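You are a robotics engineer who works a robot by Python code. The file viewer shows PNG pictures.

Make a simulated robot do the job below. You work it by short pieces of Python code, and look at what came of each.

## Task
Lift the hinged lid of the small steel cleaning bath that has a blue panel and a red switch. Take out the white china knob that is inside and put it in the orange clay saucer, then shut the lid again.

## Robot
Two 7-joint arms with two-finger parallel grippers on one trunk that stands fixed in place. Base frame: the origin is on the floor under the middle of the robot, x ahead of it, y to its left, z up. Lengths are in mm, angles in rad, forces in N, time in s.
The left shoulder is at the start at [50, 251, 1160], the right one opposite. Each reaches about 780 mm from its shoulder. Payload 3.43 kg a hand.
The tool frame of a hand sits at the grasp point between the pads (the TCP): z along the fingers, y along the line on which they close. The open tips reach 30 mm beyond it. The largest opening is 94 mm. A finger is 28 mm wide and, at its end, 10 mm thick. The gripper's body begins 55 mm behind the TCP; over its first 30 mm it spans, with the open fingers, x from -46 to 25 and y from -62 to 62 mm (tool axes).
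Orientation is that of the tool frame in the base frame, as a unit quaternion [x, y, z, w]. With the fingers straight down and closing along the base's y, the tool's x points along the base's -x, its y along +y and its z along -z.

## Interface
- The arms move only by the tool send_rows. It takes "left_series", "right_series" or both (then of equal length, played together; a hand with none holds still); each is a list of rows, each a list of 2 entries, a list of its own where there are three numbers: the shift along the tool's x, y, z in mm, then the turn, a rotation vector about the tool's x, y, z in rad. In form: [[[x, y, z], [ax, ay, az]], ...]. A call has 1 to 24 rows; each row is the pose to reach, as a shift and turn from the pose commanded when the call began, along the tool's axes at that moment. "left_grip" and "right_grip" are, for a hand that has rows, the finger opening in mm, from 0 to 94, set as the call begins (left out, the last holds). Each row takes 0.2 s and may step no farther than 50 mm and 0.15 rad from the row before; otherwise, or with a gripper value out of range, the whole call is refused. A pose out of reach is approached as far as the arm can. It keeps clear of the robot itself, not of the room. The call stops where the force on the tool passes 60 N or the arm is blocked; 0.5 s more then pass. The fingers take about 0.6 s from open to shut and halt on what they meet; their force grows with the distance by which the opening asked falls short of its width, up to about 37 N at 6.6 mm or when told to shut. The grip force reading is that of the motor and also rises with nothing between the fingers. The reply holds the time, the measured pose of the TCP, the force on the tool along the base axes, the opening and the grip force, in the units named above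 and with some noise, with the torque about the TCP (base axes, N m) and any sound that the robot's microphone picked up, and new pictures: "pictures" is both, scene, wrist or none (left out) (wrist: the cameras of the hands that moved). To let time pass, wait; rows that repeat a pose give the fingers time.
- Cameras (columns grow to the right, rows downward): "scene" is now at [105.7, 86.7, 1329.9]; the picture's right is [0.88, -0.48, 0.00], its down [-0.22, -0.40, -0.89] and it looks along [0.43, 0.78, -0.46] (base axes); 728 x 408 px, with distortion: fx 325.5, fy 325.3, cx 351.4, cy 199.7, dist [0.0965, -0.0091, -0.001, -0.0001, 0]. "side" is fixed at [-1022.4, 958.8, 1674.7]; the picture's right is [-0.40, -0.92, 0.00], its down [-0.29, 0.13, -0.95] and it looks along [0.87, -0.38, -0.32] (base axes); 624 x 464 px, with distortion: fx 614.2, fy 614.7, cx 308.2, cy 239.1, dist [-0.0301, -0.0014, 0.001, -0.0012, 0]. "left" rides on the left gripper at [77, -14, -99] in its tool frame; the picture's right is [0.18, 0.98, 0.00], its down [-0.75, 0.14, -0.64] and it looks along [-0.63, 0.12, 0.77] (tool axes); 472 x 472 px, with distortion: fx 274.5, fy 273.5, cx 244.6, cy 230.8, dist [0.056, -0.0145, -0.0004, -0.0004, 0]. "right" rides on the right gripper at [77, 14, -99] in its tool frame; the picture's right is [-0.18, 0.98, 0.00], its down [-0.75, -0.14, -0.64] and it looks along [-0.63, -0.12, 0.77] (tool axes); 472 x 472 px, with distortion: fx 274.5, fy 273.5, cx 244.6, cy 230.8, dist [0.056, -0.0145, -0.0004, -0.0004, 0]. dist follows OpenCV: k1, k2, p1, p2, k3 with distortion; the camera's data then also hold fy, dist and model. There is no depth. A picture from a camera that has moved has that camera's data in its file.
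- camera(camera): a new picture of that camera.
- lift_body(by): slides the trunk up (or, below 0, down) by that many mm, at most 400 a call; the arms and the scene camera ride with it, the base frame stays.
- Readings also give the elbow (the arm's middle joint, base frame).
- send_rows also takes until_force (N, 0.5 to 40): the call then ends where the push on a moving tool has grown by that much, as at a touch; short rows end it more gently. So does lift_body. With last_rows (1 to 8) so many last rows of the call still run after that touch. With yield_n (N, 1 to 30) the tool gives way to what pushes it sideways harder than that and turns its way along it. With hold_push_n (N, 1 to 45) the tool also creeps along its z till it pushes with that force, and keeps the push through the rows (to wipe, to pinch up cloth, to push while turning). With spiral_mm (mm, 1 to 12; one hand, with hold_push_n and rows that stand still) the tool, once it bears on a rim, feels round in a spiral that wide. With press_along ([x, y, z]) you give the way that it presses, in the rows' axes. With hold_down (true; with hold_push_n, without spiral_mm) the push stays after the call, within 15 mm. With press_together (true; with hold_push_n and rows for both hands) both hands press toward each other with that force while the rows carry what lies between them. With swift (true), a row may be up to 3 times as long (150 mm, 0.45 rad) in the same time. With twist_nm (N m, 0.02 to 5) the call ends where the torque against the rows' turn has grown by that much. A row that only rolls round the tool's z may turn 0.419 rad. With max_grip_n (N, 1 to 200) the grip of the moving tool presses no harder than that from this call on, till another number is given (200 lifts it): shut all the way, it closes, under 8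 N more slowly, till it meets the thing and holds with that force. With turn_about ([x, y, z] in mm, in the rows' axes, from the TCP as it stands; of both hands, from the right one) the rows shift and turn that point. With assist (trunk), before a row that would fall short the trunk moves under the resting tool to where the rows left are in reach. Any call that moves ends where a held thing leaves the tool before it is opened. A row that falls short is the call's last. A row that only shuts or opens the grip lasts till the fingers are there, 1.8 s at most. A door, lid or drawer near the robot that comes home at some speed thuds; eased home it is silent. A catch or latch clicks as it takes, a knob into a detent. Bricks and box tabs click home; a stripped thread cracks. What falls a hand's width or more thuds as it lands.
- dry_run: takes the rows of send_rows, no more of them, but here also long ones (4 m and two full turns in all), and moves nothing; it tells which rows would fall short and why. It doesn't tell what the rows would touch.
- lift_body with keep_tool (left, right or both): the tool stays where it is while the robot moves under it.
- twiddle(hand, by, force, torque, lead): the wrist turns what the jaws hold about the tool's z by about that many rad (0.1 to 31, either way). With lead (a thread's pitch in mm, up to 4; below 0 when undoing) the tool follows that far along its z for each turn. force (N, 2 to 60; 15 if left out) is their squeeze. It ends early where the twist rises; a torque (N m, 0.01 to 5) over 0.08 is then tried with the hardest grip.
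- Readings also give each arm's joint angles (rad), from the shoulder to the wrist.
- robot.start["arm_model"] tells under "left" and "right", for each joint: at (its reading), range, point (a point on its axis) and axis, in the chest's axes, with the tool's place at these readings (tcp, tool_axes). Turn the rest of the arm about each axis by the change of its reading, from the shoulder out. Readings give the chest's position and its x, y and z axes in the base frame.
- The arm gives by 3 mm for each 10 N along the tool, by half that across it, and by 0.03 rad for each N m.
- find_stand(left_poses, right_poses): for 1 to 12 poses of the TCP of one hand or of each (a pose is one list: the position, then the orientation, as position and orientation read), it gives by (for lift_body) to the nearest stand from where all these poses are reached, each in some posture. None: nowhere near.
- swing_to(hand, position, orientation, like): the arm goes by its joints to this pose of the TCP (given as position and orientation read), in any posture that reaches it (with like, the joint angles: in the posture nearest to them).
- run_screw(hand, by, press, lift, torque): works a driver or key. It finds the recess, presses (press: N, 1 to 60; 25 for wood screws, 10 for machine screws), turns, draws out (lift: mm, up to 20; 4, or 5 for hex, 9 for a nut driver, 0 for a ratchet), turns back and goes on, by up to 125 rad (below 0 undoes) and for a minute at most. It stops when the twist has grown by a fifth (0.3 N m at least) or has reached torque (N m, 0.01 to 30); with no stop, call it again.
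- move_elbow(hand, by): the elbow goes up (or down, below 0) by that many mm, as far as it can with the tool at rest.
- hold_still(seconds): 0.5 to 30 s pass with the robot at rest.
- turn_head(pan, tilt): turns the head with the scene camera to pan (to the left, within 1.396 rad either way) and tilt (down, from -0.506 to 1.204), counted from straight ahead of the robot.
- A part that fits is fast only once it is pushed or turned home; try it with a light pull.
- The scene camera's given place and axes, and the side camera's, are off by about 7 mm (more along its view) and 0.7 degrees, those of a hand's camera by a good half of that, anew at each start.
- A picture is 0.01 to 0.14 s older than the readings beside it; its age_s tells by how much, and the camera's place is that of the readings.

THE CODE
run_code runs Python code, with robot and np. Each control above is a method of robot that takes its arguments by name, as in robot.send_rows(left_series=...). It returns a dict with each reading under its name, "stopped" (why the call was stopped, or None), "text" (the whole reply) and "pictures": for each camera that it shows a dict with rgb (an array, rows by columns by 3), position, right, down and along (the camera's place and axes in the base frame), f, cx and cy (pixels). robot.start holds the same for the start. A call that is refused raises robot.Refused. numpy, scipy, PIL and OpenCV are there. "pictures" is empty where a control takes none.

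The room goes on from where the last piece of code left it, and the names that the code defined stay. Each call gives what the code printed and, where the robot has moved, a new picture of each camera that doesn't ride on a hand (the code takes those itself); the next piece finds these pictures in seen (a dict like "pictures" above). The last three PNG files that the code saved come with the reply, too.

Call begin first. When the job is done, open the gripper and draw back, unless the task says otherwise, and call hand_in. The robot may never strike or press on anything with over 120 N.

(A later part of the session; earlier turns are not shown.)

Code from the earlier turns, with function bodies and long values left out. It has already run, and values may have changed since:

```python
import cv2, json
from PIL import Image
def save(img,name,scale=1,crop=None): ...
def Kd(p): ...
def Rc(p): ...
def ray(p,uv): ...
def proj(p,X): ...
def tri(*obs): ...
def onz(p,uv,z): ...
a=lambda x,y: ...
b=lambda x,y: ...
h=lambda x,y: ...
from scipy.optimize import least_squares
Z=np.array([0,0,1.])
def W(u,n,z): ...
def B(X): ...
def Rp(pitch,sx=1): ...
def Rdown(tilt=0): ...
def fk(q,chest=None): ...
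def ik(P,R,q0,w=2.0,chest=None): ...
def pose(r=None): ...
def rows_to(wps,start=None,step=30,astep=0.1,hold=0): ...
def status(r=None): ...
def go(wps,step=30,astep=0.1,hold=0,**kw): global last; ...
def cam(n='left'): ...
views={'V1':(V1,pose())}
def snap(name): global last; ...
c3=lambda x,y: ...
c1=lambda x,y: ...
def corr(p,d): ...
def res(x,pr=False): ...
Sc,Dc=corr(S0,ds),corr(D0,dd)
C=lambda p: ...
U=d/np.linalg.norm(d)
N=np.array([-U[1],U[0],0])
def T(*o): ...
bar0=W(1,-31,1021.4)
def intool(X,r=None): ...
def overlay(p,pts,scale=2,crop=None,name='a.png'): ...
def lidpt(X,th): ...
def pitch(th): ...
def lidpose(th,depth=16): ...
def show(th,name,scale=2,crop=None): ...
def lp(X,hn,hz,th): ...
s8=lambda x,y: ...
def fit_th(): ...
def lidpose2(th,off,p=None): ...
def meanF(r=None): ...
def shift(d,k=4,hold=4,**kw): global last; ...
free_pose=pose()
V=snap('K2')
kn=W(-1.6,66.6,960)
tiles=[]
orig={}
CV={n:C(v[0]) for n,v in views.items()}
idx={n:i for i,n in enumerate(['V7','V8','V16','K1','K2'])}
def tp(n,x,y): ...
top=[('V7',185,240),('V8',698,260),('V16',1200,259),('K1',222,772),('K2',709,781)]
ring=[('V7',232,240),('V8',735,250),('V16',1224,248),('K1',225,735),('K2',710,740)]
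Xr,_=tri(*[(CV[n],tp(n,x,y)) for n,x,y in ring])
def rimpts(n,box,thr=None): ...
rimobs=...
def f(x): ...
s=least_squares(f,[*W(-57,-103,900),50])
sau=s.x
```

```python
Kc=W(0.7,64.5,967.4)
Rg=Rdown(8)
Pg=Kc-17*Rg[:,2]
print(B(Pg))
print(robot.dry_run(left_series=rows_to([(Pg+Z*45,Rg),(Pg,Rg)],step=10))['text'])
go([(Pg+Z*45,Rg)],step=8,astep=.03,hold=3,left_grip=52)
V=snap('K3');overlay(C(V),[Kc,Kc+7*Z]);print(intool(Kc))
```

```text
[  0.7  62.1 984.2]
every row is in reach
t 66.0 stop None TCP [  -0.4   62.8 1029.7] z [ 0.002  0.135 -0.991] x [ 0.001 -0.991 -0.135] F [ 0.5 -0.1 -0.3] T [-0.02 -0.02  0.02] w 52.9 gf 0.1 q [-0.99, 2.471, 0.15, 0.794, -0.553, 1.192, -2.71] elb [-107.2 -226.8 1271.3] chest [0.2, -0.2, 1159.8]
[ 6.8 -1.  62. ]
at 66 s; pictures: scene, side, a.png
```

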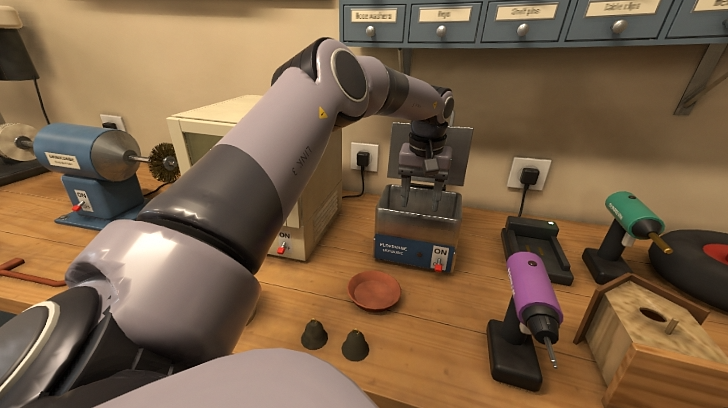

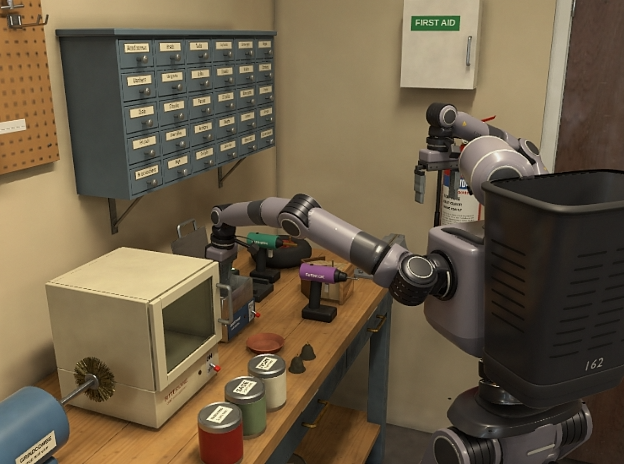

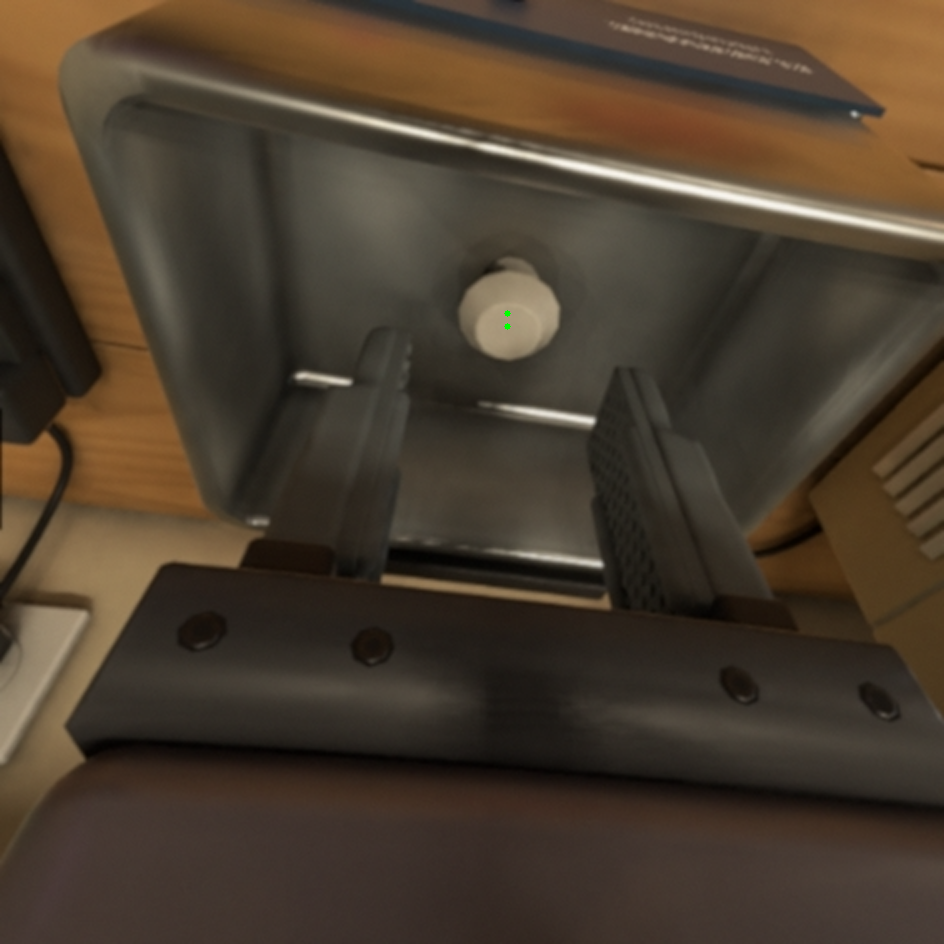

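```python
go([(Pg,Rg)],step=4,astep=.03,hold=3,until_force=4)
V=snap('K4');overlay(C(V),[Kc,Kc+7*Z]);print(intool(Kc))
```

```text
t 69.2 stop None TCP [  2.4  61.7 984.2] z [ 0.002  0.144 -0.99 ] x [ 0.001 -0.99  -0.144] F [-0.1  1.1  0.4] T [-0.01 -0.01  0.01] w 52.9 gf 0.0 q [-1.072, 2.41, 0.274, 0.841, -0.688, 1.11, -2.644] elb [-113.4 -218.1 1254.1] chest [0.3, -0.2, 1159.7]
[-0.3  1.8 17. ]
at 69 s; pictures: scene, side, a.png
```

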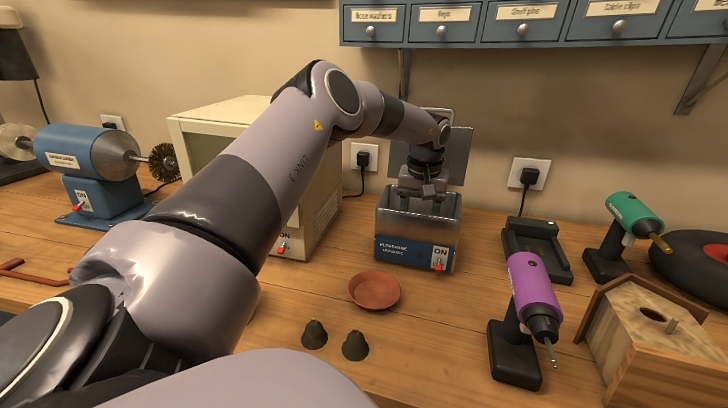

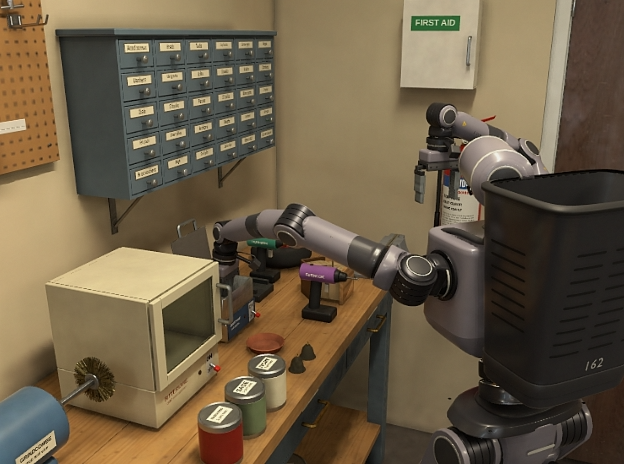

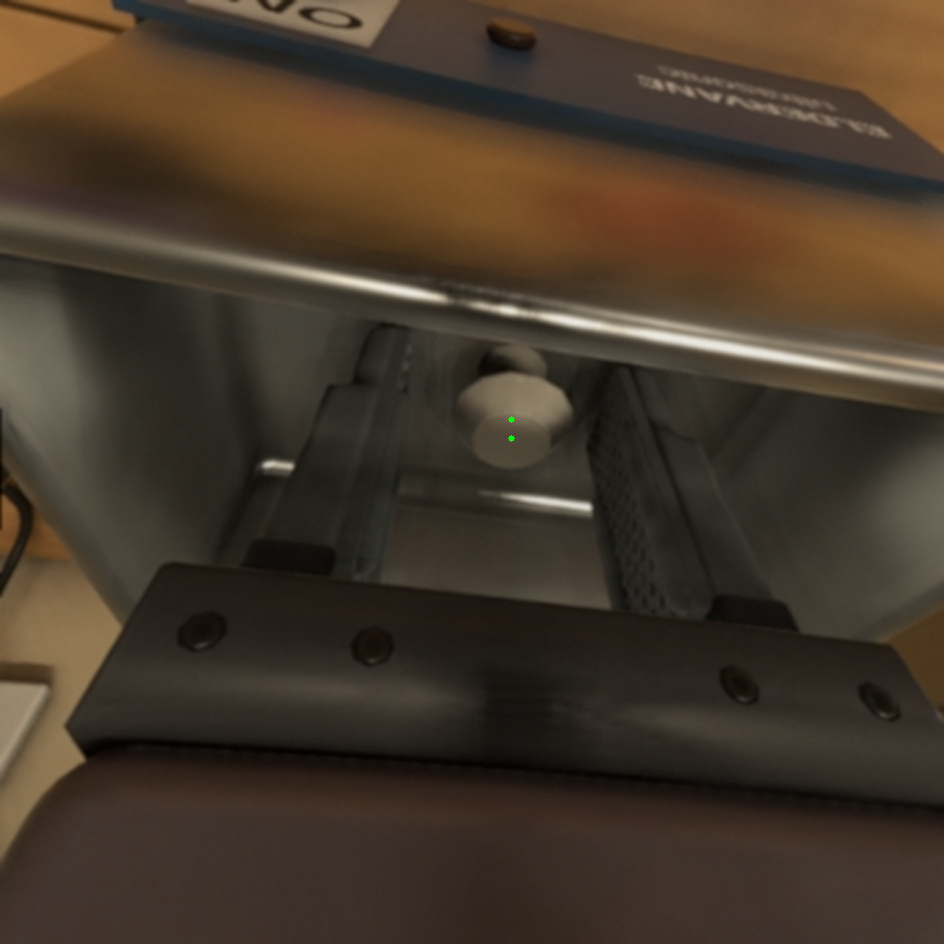

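```python
last=robot.send_rows(left_series=[[[0,1,0],[0,0,0]]]+[[[0,2,0],[0,0,0]]]*4,left_grip=38);status()
last=robot.send_rows(left_series=[[[0,0,0],[0,0,0]]]*8,left_grip=0,max_grip_n=14);status();print(meanF())
grasp_pose=pose()
V=snap('K5');overlay(C(V),[Kc,Kc+7*Z]);print(intool(Kc))
```

```text
t 70.3 stop None TCP [  0.1  63.3 983.1] z [ 0.002  0.144 -0.99 ] x [ 0.001 -0.99  -0.144] F [-0.6  0.2  0.1] T [-0.01 -0.01 -0.02] w 38.5 gf 0.1 q [-1.07, 2.407, 0.274, 0.843, -0.688, 1.11, -2.648] elb [-113.9 -216.8 1250.7] chest [0.3, -0.2, 1159.7]
t 72.9 stop None TCP [  0.3  63.  983.4] z [-0.003  0.144 -0.99 ] x [-0.001 -0.99  -0.144] F [-0.3  0.1  2.5] T [-0.01 -0.05  0.  ] w 30.7 gf 11.6 q [-1.068, 2.409, 0.271, 0.845, -0.691, 1.11, -2.644] elb [-112.3 -215.2 1247.4] chest [0.2, -0.4, 1159.7]
[-0.06  0.21  0.89]
[ 0.8 -0.4 16. ]
at 73 s; pictures: scene, side, a.png
```

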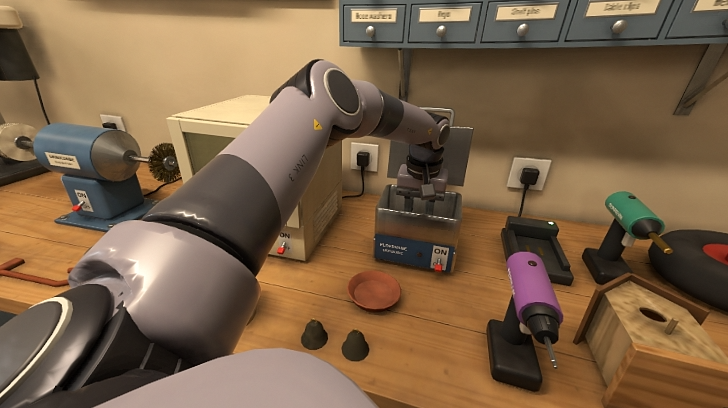

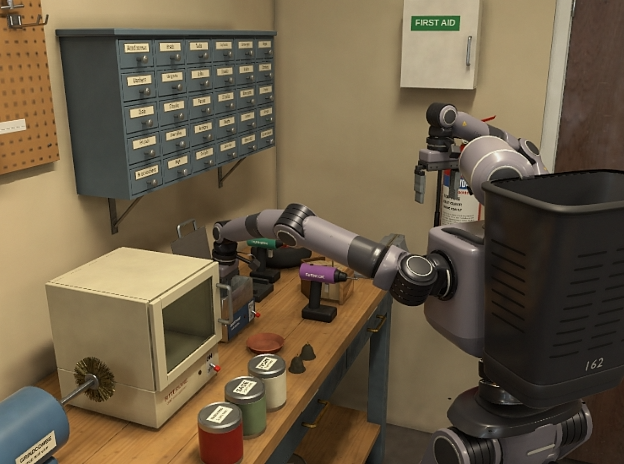

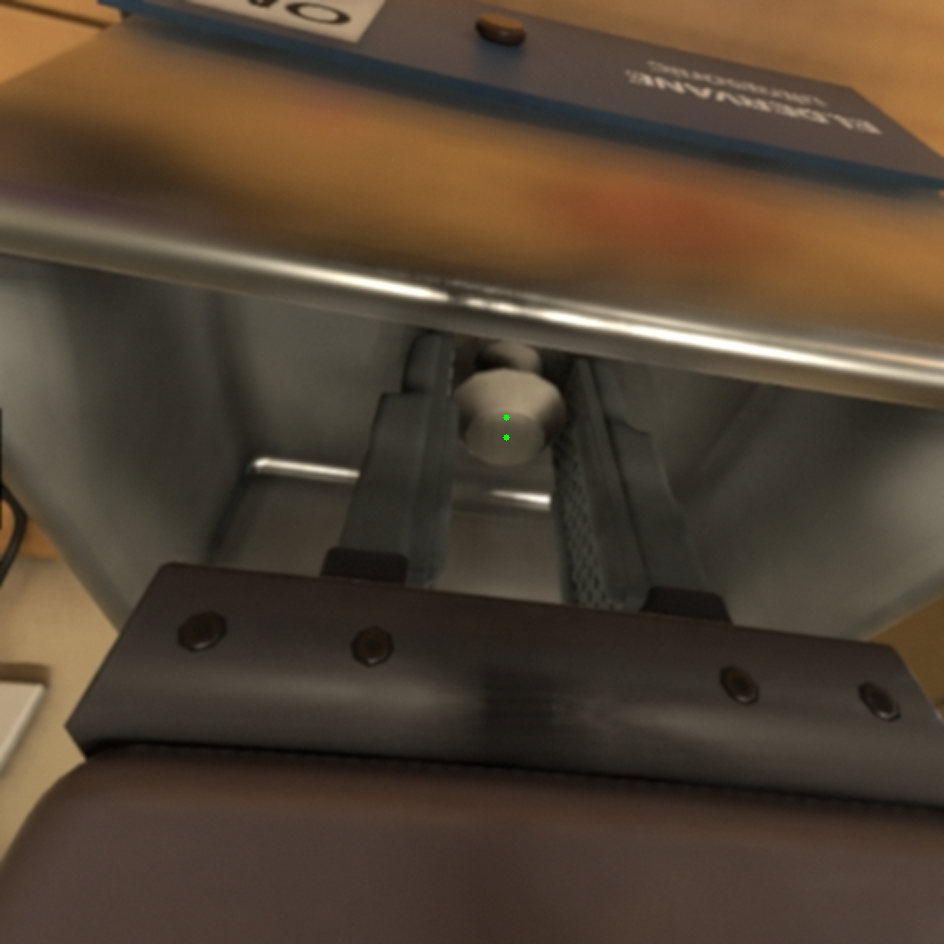

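```python
Rh=grasp_pose[1]
go([(W(0,62,1000),Rh),(W(0,52,1090),Rh)],step=8,hold=3);print(meanF())
V=snap('K6');save(V['rgb'],'a.png',2)
save(cam('scene')['rgb'],'b.png',7,(370,130,490,250))
```

```text
t 76.6 stop None TCP [  -0.6   51.3 1090.9] z [-0.005  0.145 -0.989] x [-0.002 -0.989 -0.145] F [0.8 0.4 0.3] T [-0.02 -0.02  0.01] w 30.7 gf 10.8 q [-0.873, 2.409, 0.347, 0.82, -0.806, 1.353, -2.62] elb [-128.6 -237.1 1286.1] chest [0.3, -0.2, 1159.9]
[-0.18 -0.29  0.45]
at 77 s; pictures: scene, side, a.png, b.png
```

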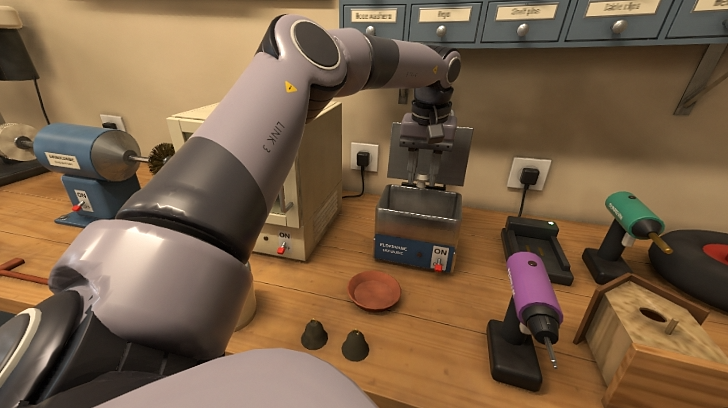

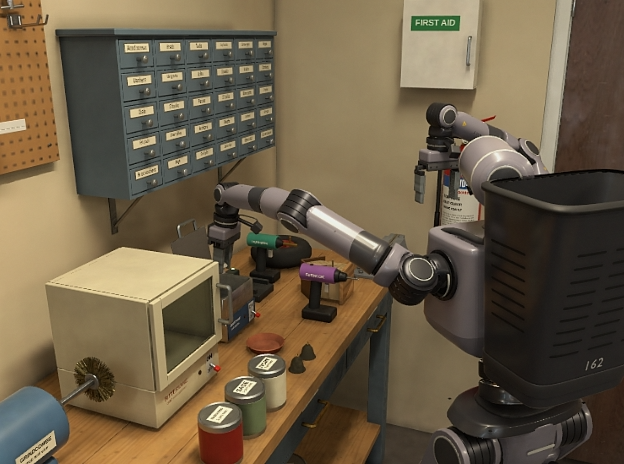

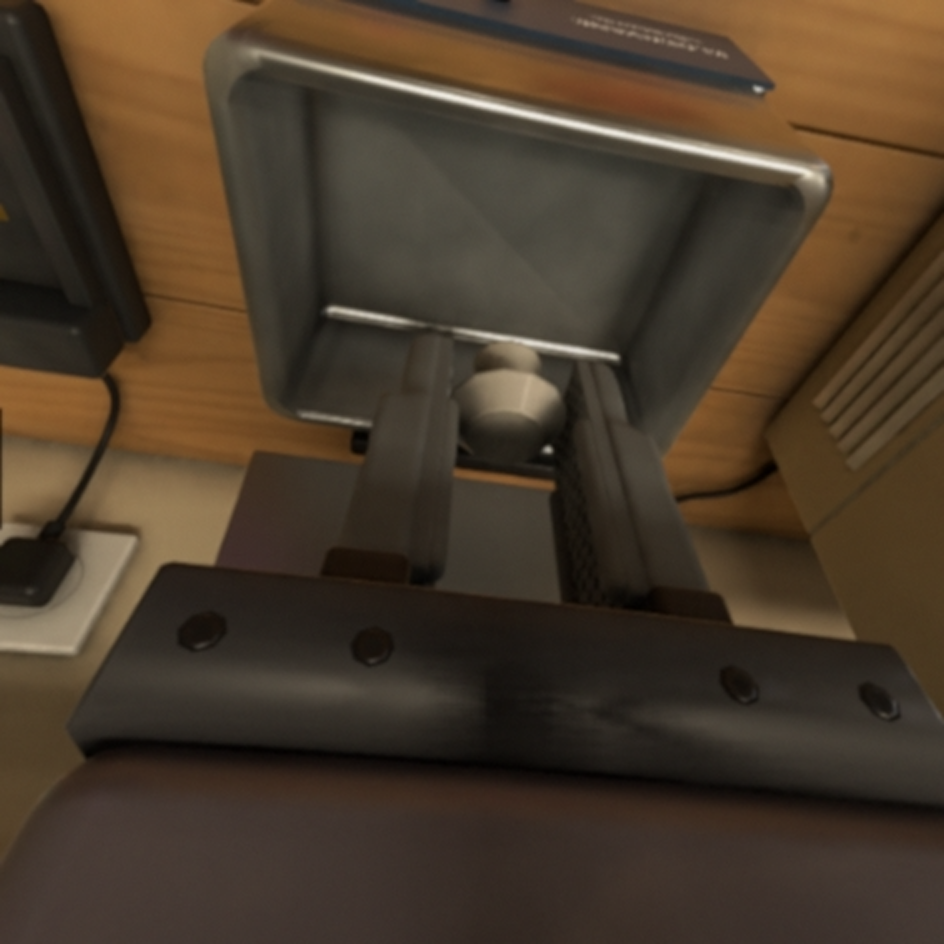

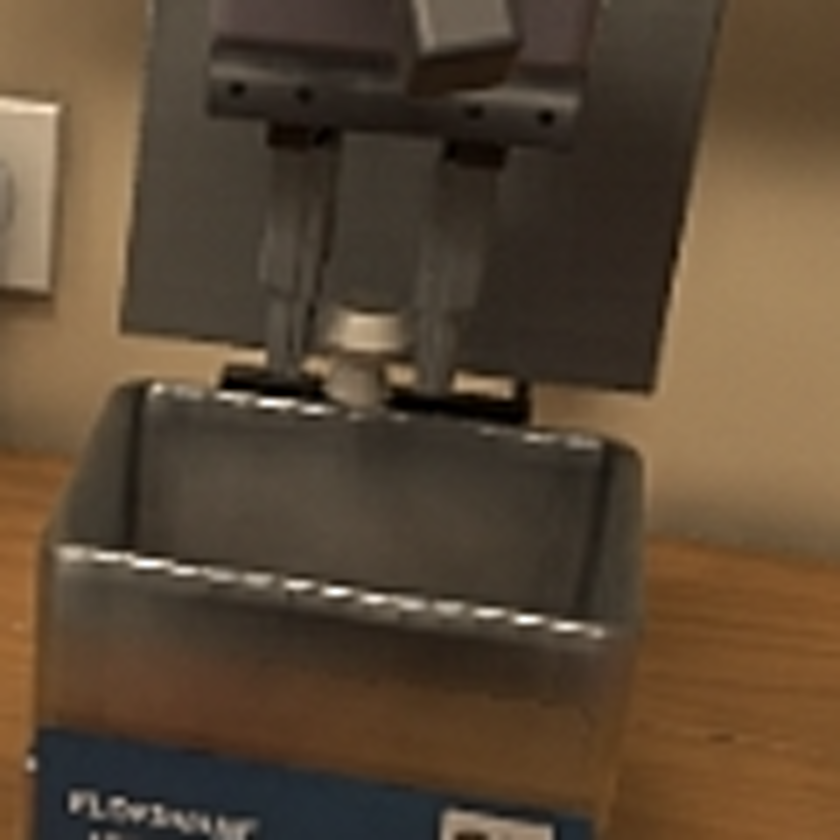

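```python
offk=Kc-grasp_pose[0];print(np.array([U,N,Z])@offk)
Ps=np.array([sau[0]-offk[0],sau[1]-offk[1],0.])
q=np.array(last['left_joint angles'])
for z in (1090,1000,920):
    q,e=ik(Ps+Z*z,Rh,q);print(q.round(2),e,B(fk(q)[2][3]))
go([(Ps+Z*1090,Rh)],step=14,hold=1)
go([(Ps+Z*962,Rh)],step=12,hold=4);print(meanF())
V=snap('K7');overlay(C(V),[np.array([sau[0],sau[1],885]),pose()[0]+offk]+[np.array([sau[0]+51*np.cos(t),sau[1]+51*np.sin(t),sau[2]]) for t in np.arange(0,6.28,.5)])
```

```text
[  0.38065906   1.51129914 -16.        ]
[-0.07  2.4  -0.22  1.81 -0.89  1.08 -2.3 ] 0.05885530568266432 [-241.8 -332.5 1374.6]
[-0.25  2.34 -0.26  1.88 -1.02  0.83 -2.19] 0.013208476515542791 [-227.3 -298.9 1351.9]
[-0.51  2.31 -0.23  1.87 -1.15  0.62 -2.08] 0.015149791972833797 [-200.5 -263.7 1321.9]
t 79.7 stop None TCP [ -59.  -104.3 1090.9] z [ 0.002  0.14  -0.99 ] x [ 0.005 -0.99  -0.14 ] F [-0.5  0.6 -0.7] T [-0.02  0.01  0.01] w 30.7 gf 11.1 q [-0.028, 2.201, -0.086, 1.806, -1.087, 1.255, -2.173] elb [-276.1 -313.8 1335.1] chest [0.3, -0.2, 1159.9]
t 82.7 stop None TCP [ -60.2 -104.   961.4] z [-0.001  0.147 -0.989] x [-0.004 -0.989 -0.147] F [ 0.2 -0.2 -0.5] T [0.01 0.01 0.  ] w 30.7 gf 11.4 q [-0.29, 2.093, -0.14, 1.892, -1.333, 0.944, -2.021] elb [-261.6 -275.7 1295.8] chest [0.3, -0.2, 1160.0]
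[-0.21 -0.2  -0.73]
at 83 s; pictures: scene, side, a.png
```

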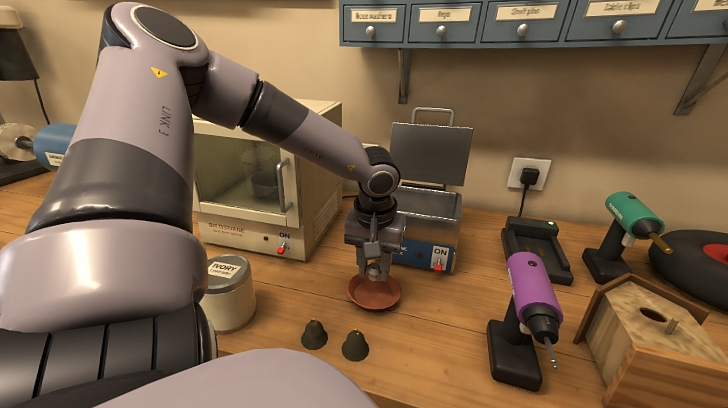

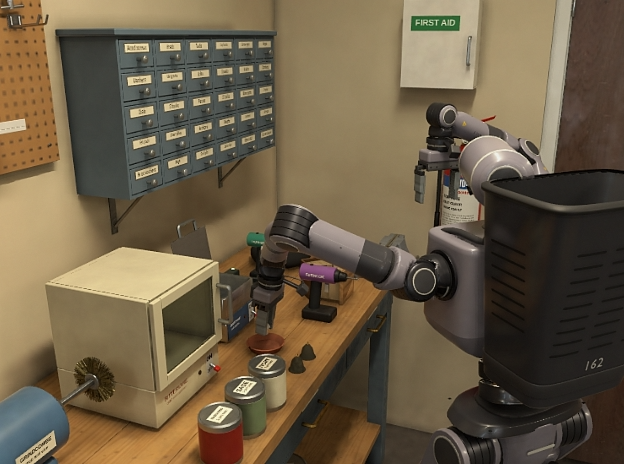

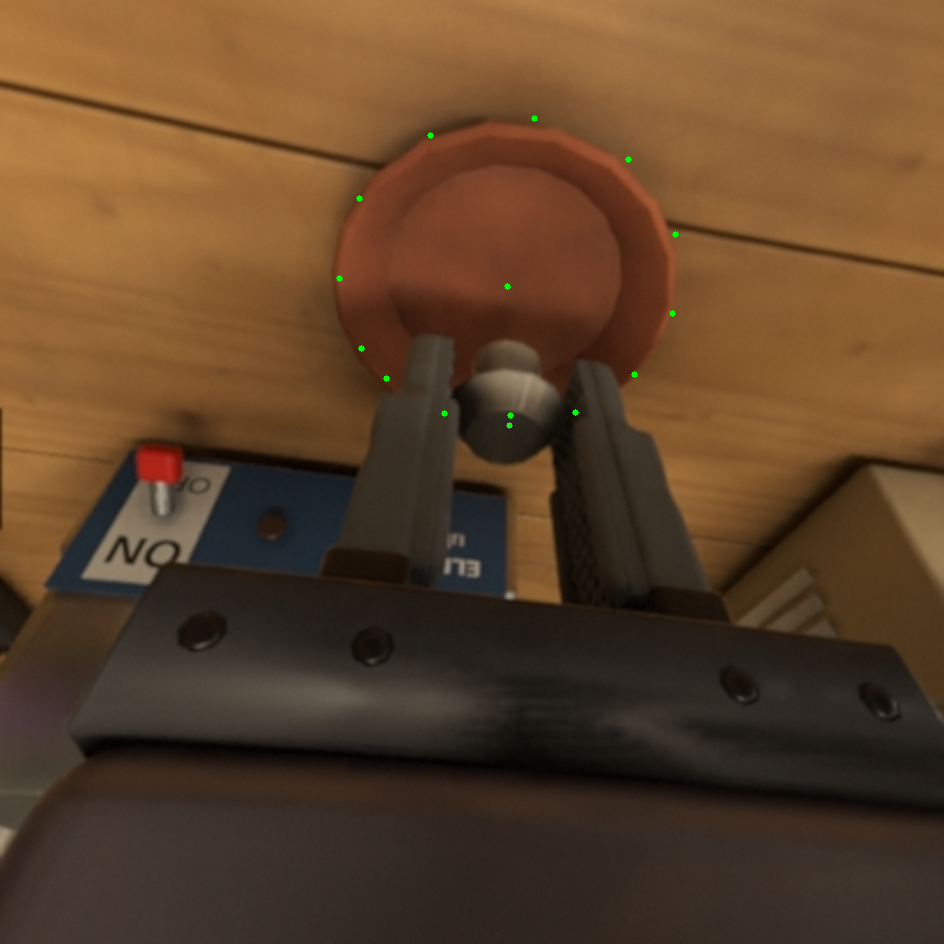

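```python
go([(Ps+Z*931+1*U+1*N,Rh)],step=4,hold=3,until_force=3);print(meanF())
if not last['stopped']:
    shift([0,0,-18],k=20,hold=2,until_force=2.5);status()
last=robot.hold_still(seconds=.8);print(meanF(),B(pose()[0]))
V=snap('K8');save(V['rgb'],'a.png',2)
save(cam('scene')['rgb'],'b.png',8,(325,230,425,330))
```

```text
t 85.1 stop None TCP [ -56.8 -102.1  930.6] z [-0.     0.139 -0.99 ] x [-0.006 -0.99  -0.139] F [ 0.4  0.4 -0.8] T [ 0.01 -0.01  0.  ] w 30.7 gf 11.3 q [-0.415, 2.068, -0.093, 1.869, -1.379, 0.887, -1.993] elb [-253.8 -262.4 1279.8] chest [0.3, -0.2, 1160.0]
[ 0.25 -0.06 -0.41]
t 87.8 stop stopped in row 11 (left hand): the force on the tool changed by as much as was asked; the commanded pose now lies on the row's line, as far along as the tool got TCP [ -57.7 -103.5  923.3] z [-0.     0.139 -0.99 ] x [-0.006 -0.99  -0.139] F [0.6 0.9 0.9] T [0.02 0.01 0.  ] w 30.7 gf 10.6 q [-0.443, 2.065, -0.084, 1.866, -1.393, 0.871, -1.983] elb [-255.  -260.7 1280.1] chest [0.2, -0.3, 1159.9]
[-0.31  0.14  0.52] [ -57.7 -103.5  923.3]
at 89 s; pictures: scene, side, a.png, b.png
```

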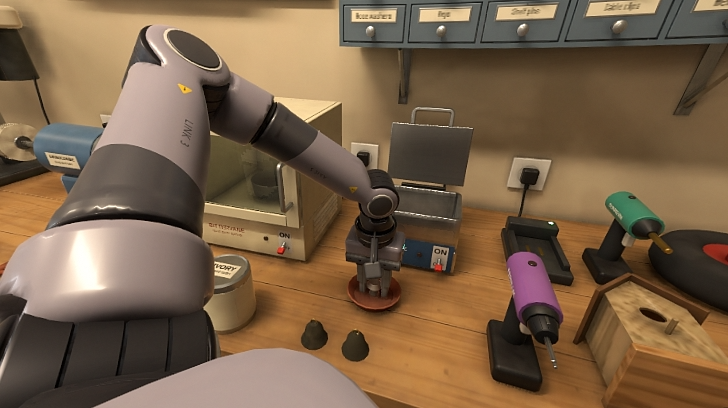

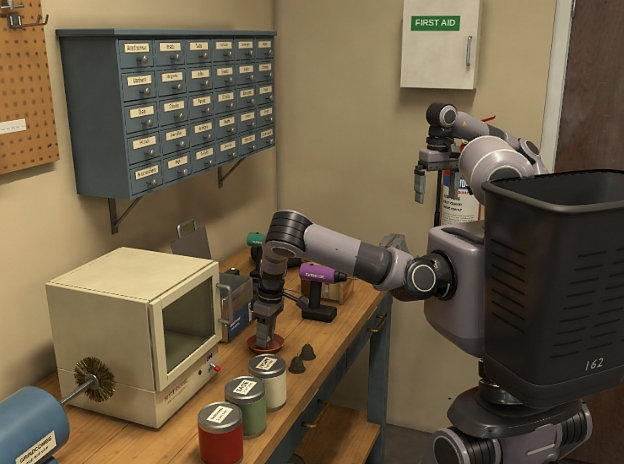

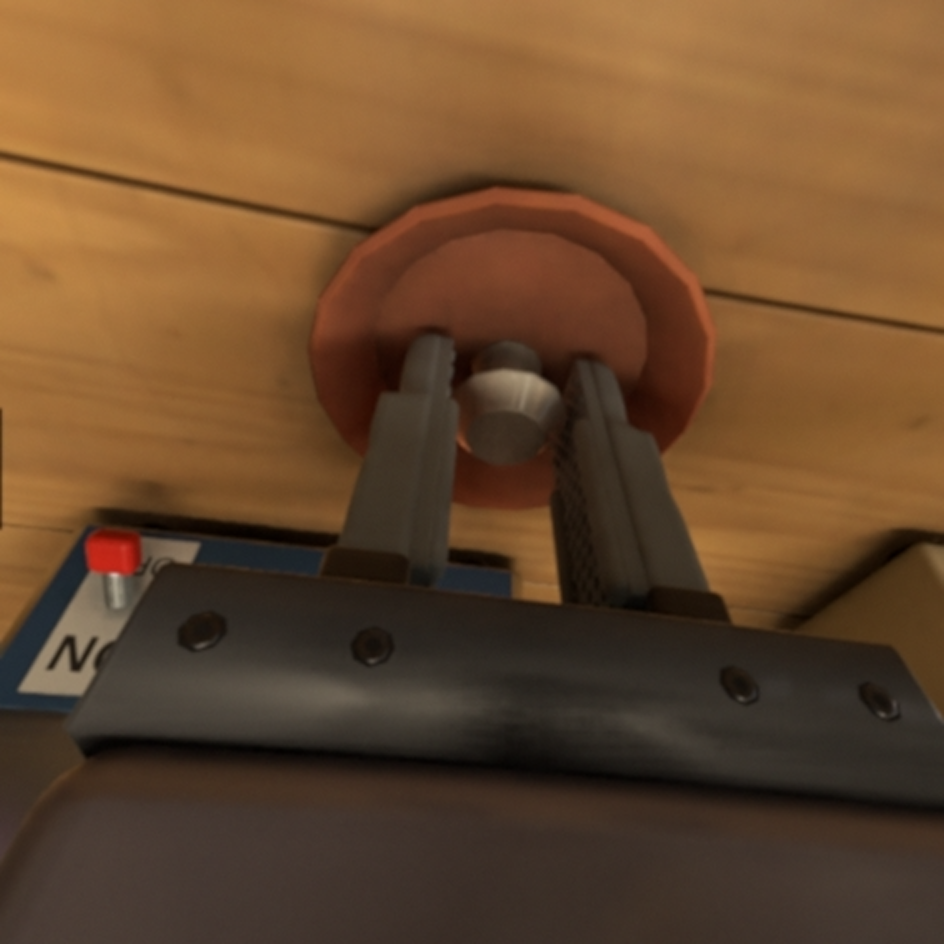

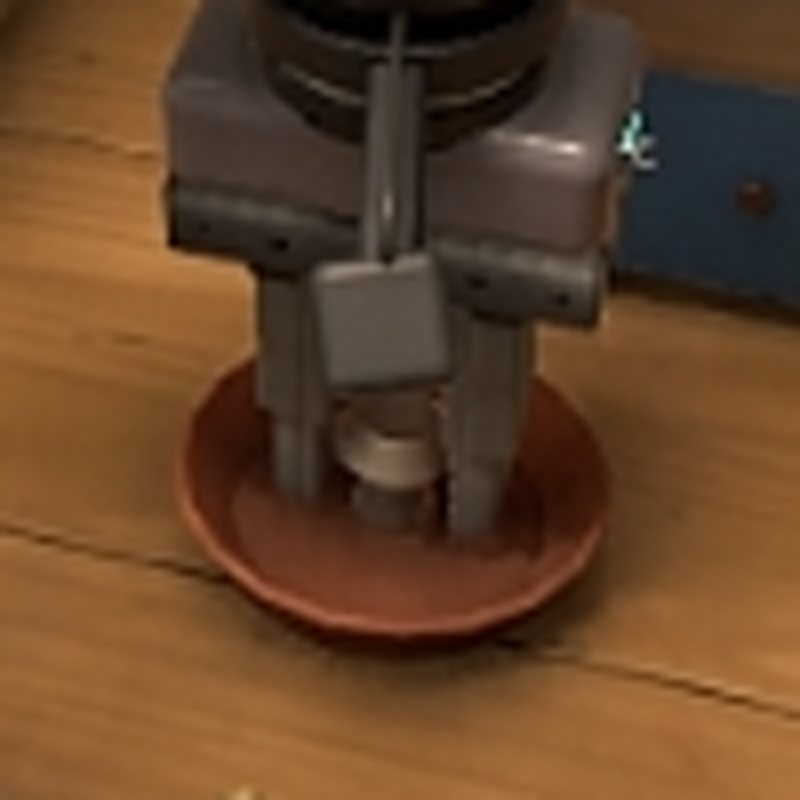

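```python
last=robot.send_rows(left_series=[[[0,0,0],[0,0,0]]]*7,left_grip=44);status();print(meanF())
V=snap('K9');save(V['rgb'],'a.png',2)
P,R=pose()
go([(P+Z*35,R)],step=5,until_force=4)
go([(P+Z*90-10*N,R)],step=12,hold=2)
V=snap('K10');save(V['rgb'],'b.png',2)
```

```text
t 90.6 stop None TCP [ -57.5 -103.3  923.3] z [-0.008  0.135 -0.991] x [-0.004 -0.991 -0.135] F [ 1.1 -0.2 -0.3] T [ 0.01 -0.04 -0.01] w 44.8 gf 0.1 q [-0.454, 2.07, -0.075, 1.862, -1.389, 0.876, -1.983] elb [-252.5 -257.8 1276.5] chest [0.3, -0.2, 1160.0]
[-0.08  0.05  0.02]
t 92.5 stop None TCP [ -57.3 -103.6  958.6] z [-0.008  0.135 -0.991] x [-0.004 -0.991 -0.135] F [-0.3 -0.6 -0.1] T [ 0.01 -0.01  0.01] w 44.8 gf 0.1 q [-0.323, 2.086, -0.106, 1.876, -1.33, 0.962, -2.025] elb [-260.1 -270.2 1291.6] chest [0.3, -0.2, 1160.0]
t 94.0 stop None TCP [ -57.1 -113.9 1012.8] z [-0.007  0.139 -0.99 ] x [-0.004 -0.99  -0.139] F [ 0.6 -0.  -0.1] T [-0.   -0.03 -0.02] w 44.8 gf 0.1 q [-0.129, 2.128, -0.145, 1.913, -1.243, 1.086, -2.061] elb [-273.  -295.3 1312.5] chest [0.3, -0.1, 1160.0]
at 94 s; pictures: scene, side, a.png, b.png
```

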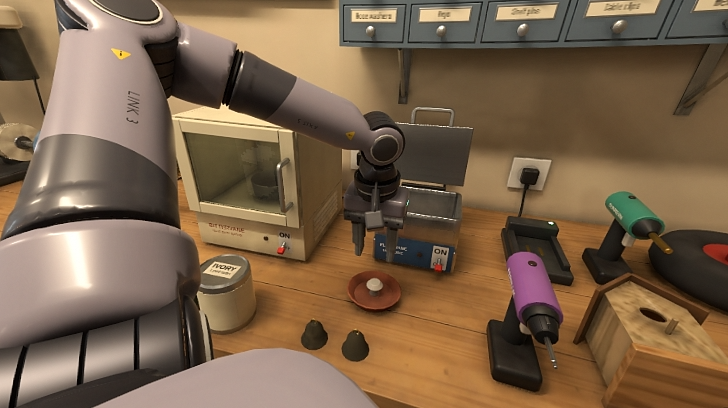

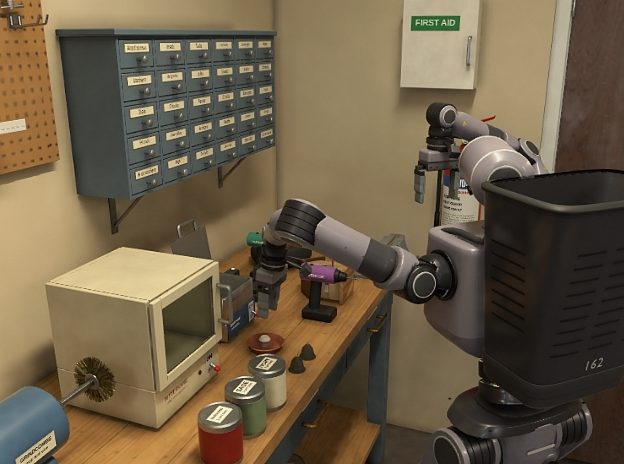

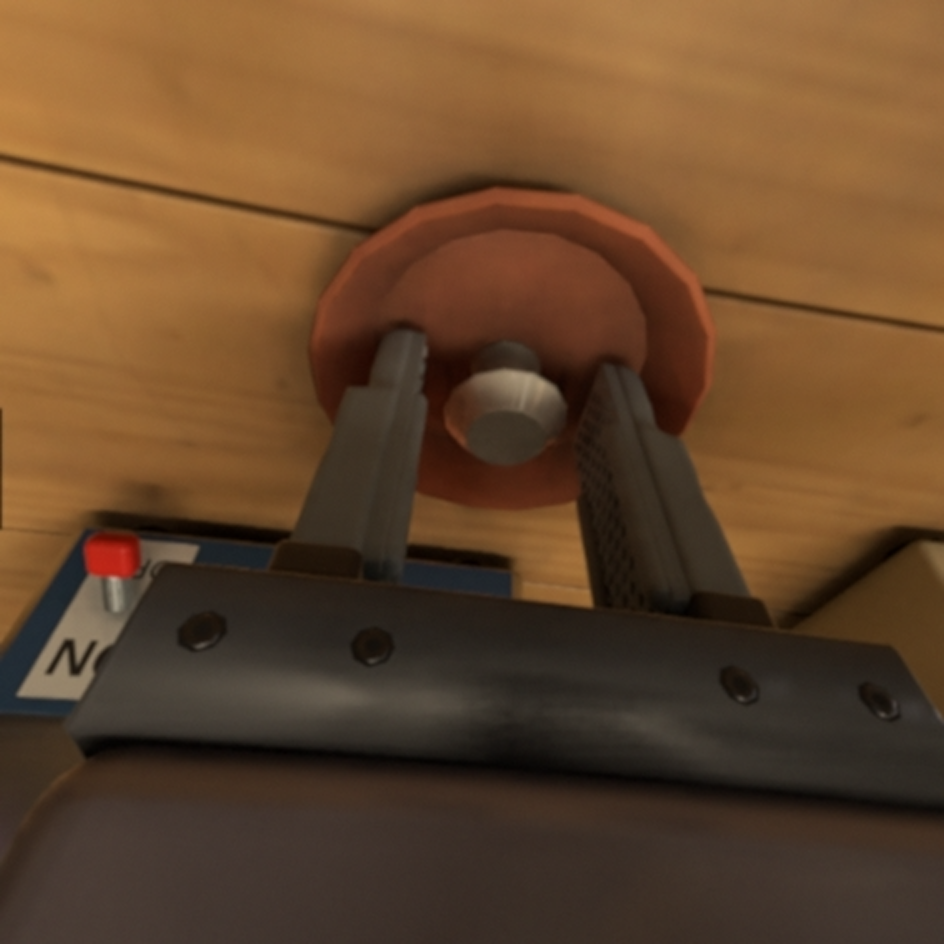

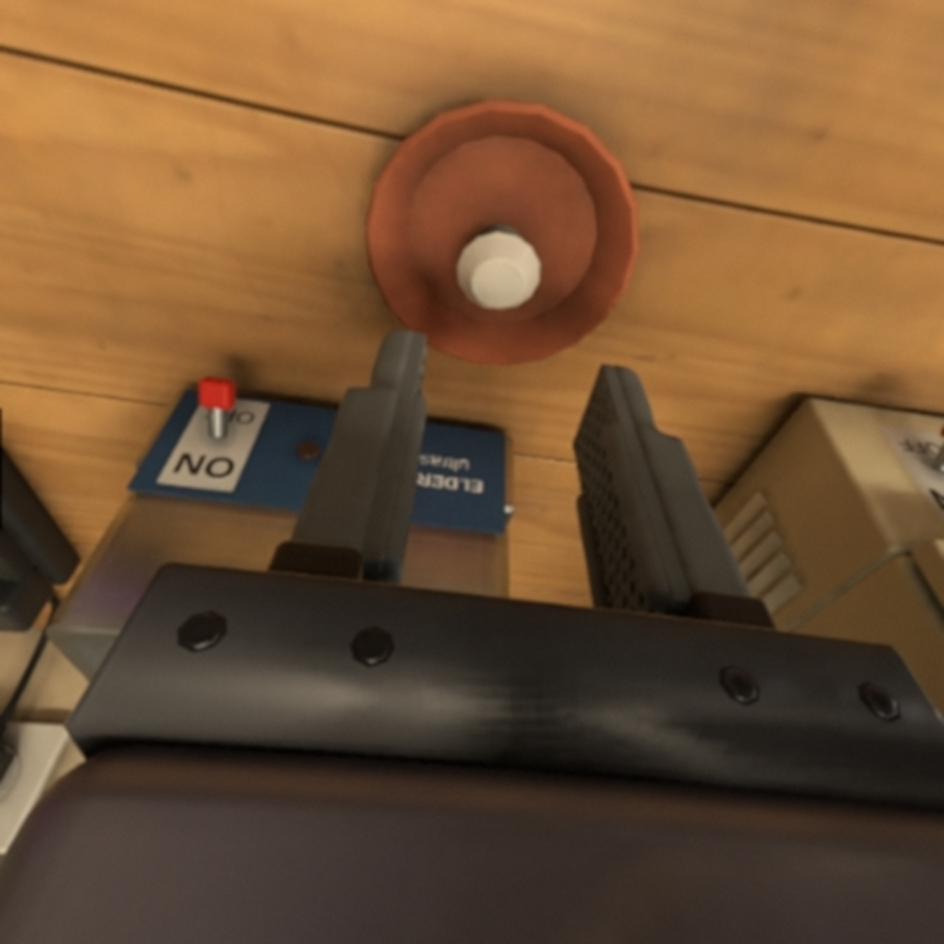

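```python
go([(W(-30,-90,1130),Rdown(10))],step=18)
go([(W(0,-10,1160),Rp(75,1))],step=15,astep=.1,left_grip=21,max_grip_n=200)
Pf,Rf=free_pose
Rf=Rp(44,1)
bar_open=lidpt(bar0,101)
Ppre=bar_open-52*Rf[:,2]-1*U
print(B(bar_open),B(Ppre),B(Pf))
go([(W(0,60,1205),Rp(50,1)),(Ppre,Rf)],step=12,astep=.06,hold=3)
show(101,'V17');print(intool(bar_open))
```

```text
t 95.9 stop None TCP [ -30.4  -90.5 1130.6] z [ 0.003  0.173 -0.985] x [ 0.002 -0.985 -0.173] F [-0.4  0.1 -0.9] T [-0.01  0.04  0.  ] w 44.8 gf 0.0 q [-0.14, 2.269, 0.079, 1.682, -1.031, 1.318, -2.185] elb [-250.5 -310.6 1345.6] chest [0.3, -0.2, 1159.4]
t 99.5 stop None TCP [   0.   -10.4 1159.4] z [ 0.001  0.26  -0.965] x [1.    0.005 0.003] F [ 0.3 -0.3 -0.1] T [-0.01  0.03  0.02] w 20.4 gf 0.1 q [-0.454, 2.363, 0.264, 1.276, -0.997, 1.319, -0.775] elb [-189.9 -278.7 1347.8] chest [-0.2, -0.7, 1160.9]
[   1.   164.2 1180.1] [  -0.   126.8 1216.2] [  -0.8  156.1 1186.8]
t 102.9 stop None TCP [   2.2  127.8 1216.6] z [-0.001  0.719 -0.695] x [ 1.    -0.006 -0.007] F [-0.1 -0.2  0.2] T [ 0.    0.01 -0.02] w 20.4 gf 0.0 q [-0.672, 2.424, 0.337, 0.92, -1.276, 0.949, -0.831] elb [-145.3 -258.9 1327. ] chest [-0.4, -0.0, 1160.1]
[-1.1  1.  51.6]
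at 103 s; pictures: scene, side, a.png
```

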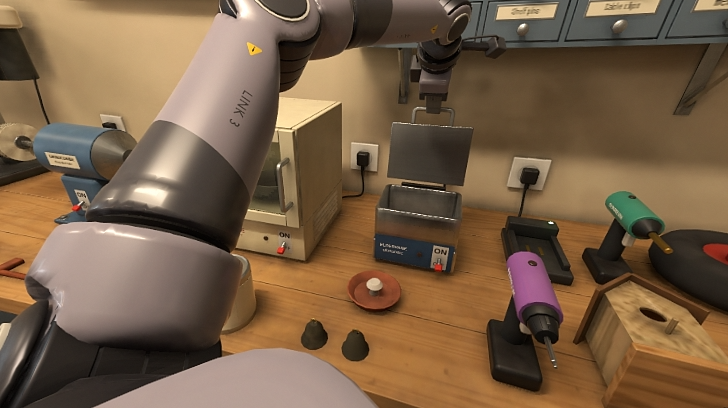

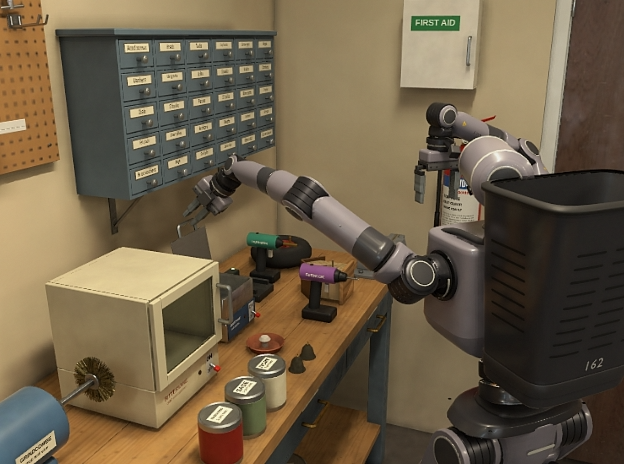

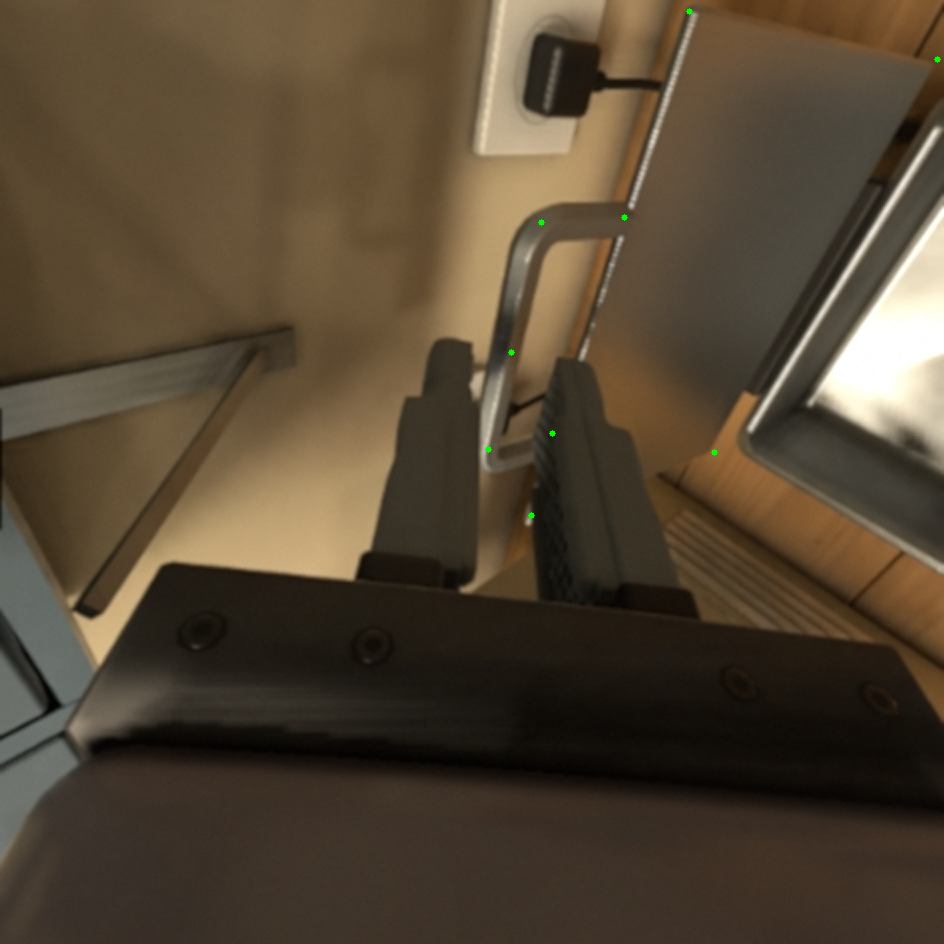

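```python
go([(bar_open-12*Rf[:,2]-1*U,Rf)],step=4,astep=.06,hold=3,until_force=4);print(meanF(),intool(bar_open))
if not last['stopped']:
    last=robot.send_rows(left_series=[[[0,0,0],[0,0,0]]]*8,left_grip=9.8);status();print(meanF())
show(101,'V18')
```

```text
t 105.7 stop None TCP [  -0.7  156.9 1188.5] z [-0.003  0.72  -0.694] x [1.    0.005 0.001] F [ 1.   0.8 -0.5] T [-0.01  0.01  0.  ] w 20.4 gf 0.0 q [-0.826, 2.424, 0.382, 0.764, -1.22, 0.901, -0.901] elb [-129.  -241.1 1302. ] chest [-0.4, -0.0, 1160.1]
[ 0.2  -0.19  0.32] [ 1.8  1.  11.1]
t 107.9 stop None TCP [  -1.2  154.9 1189.6] z [ 0.     0.722 -0.691] x [ 1. -0.  0.] F [0.4 0.6 2.3] T [ 0.01  0.01 -0.07] w 10.4 gf 3.8 q [-0.824, 2.426, 0.382, 0.764, -1.222, 0.901, -0.902] elb [-129.  -241.1 1302. ] chest [-0.6, -0.2, 1160.1]
[-0.35  0.15  2.13]
at 108 s; pictures: scene, side, a.png
```

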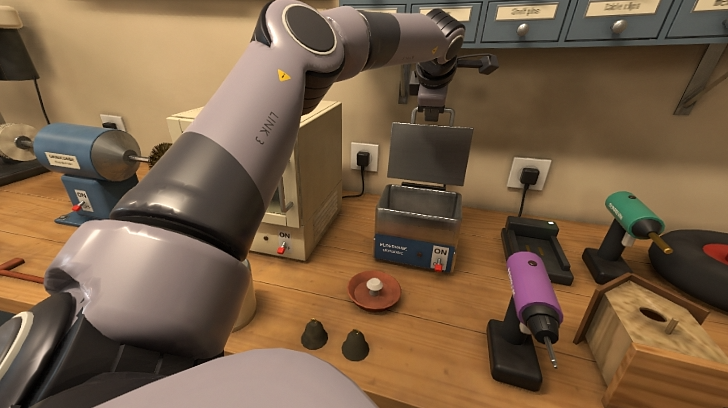

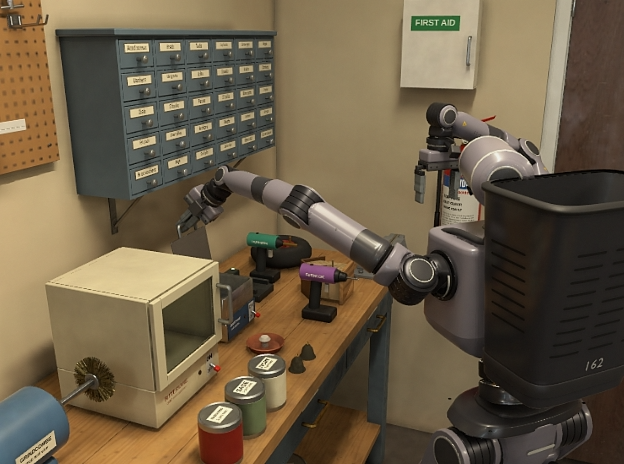

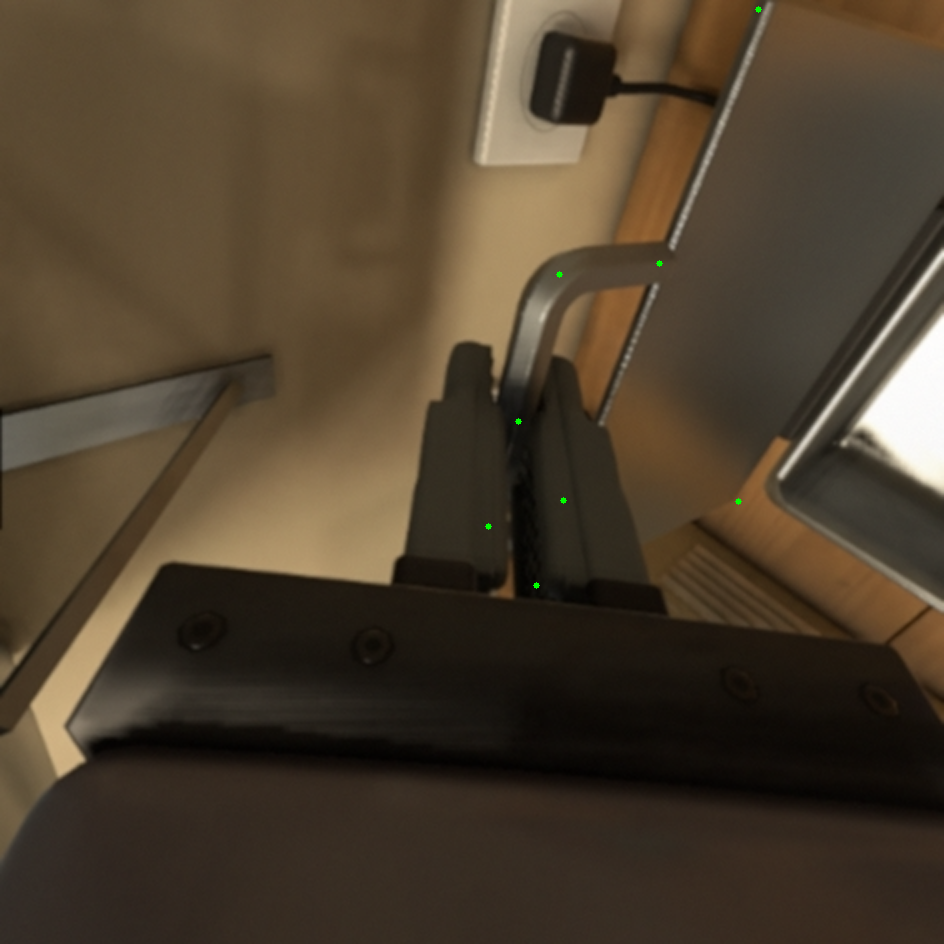

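```python
def lidpose3(th,depth=12.5,dr=1.0):
    R=Rp(pitch(th),1);t=np.radians(th)
    return lidpt(bar0,th)+dr*(-np.cos(t)*N+np.sin(t)*Z)-depth*R[:,2]-1.0*U,R
print(B(lidpose3(101)[0]),B(pose()[0]))
go([lidpose3(t) for t in np.arange(99.5,73.9,-1.5)],hold=4,until_force=7);print(meanF())
th,o=fit_th();print(th,o)
show(74,'V19')
```

```text
[   0.   155.4 1189.8] [  -1.2  154.9 1189.6]
t 112.5 stop None TCP [   0.3   77.9 1183.2] z [ 0.001  0.755 -0.656] x [ 1.    -0.     0.002] F [-1.3 -0.2 -1.5] T [ 0.01  0.08 -0.07] w 9.9 gf 2.4 q [-0.45, 2.335, 0.223, 1.377, -1.593, 0.897, -0.442] elb [-197.1 -275.6 1341.6] chest [-0.1, 1.2, 1162.1]
[-1.58  0.11 -0.94]
73.10000000000007 [ 0.7 -0.1 10.2]
at 113 s; pictures: scene, side, a.png
```

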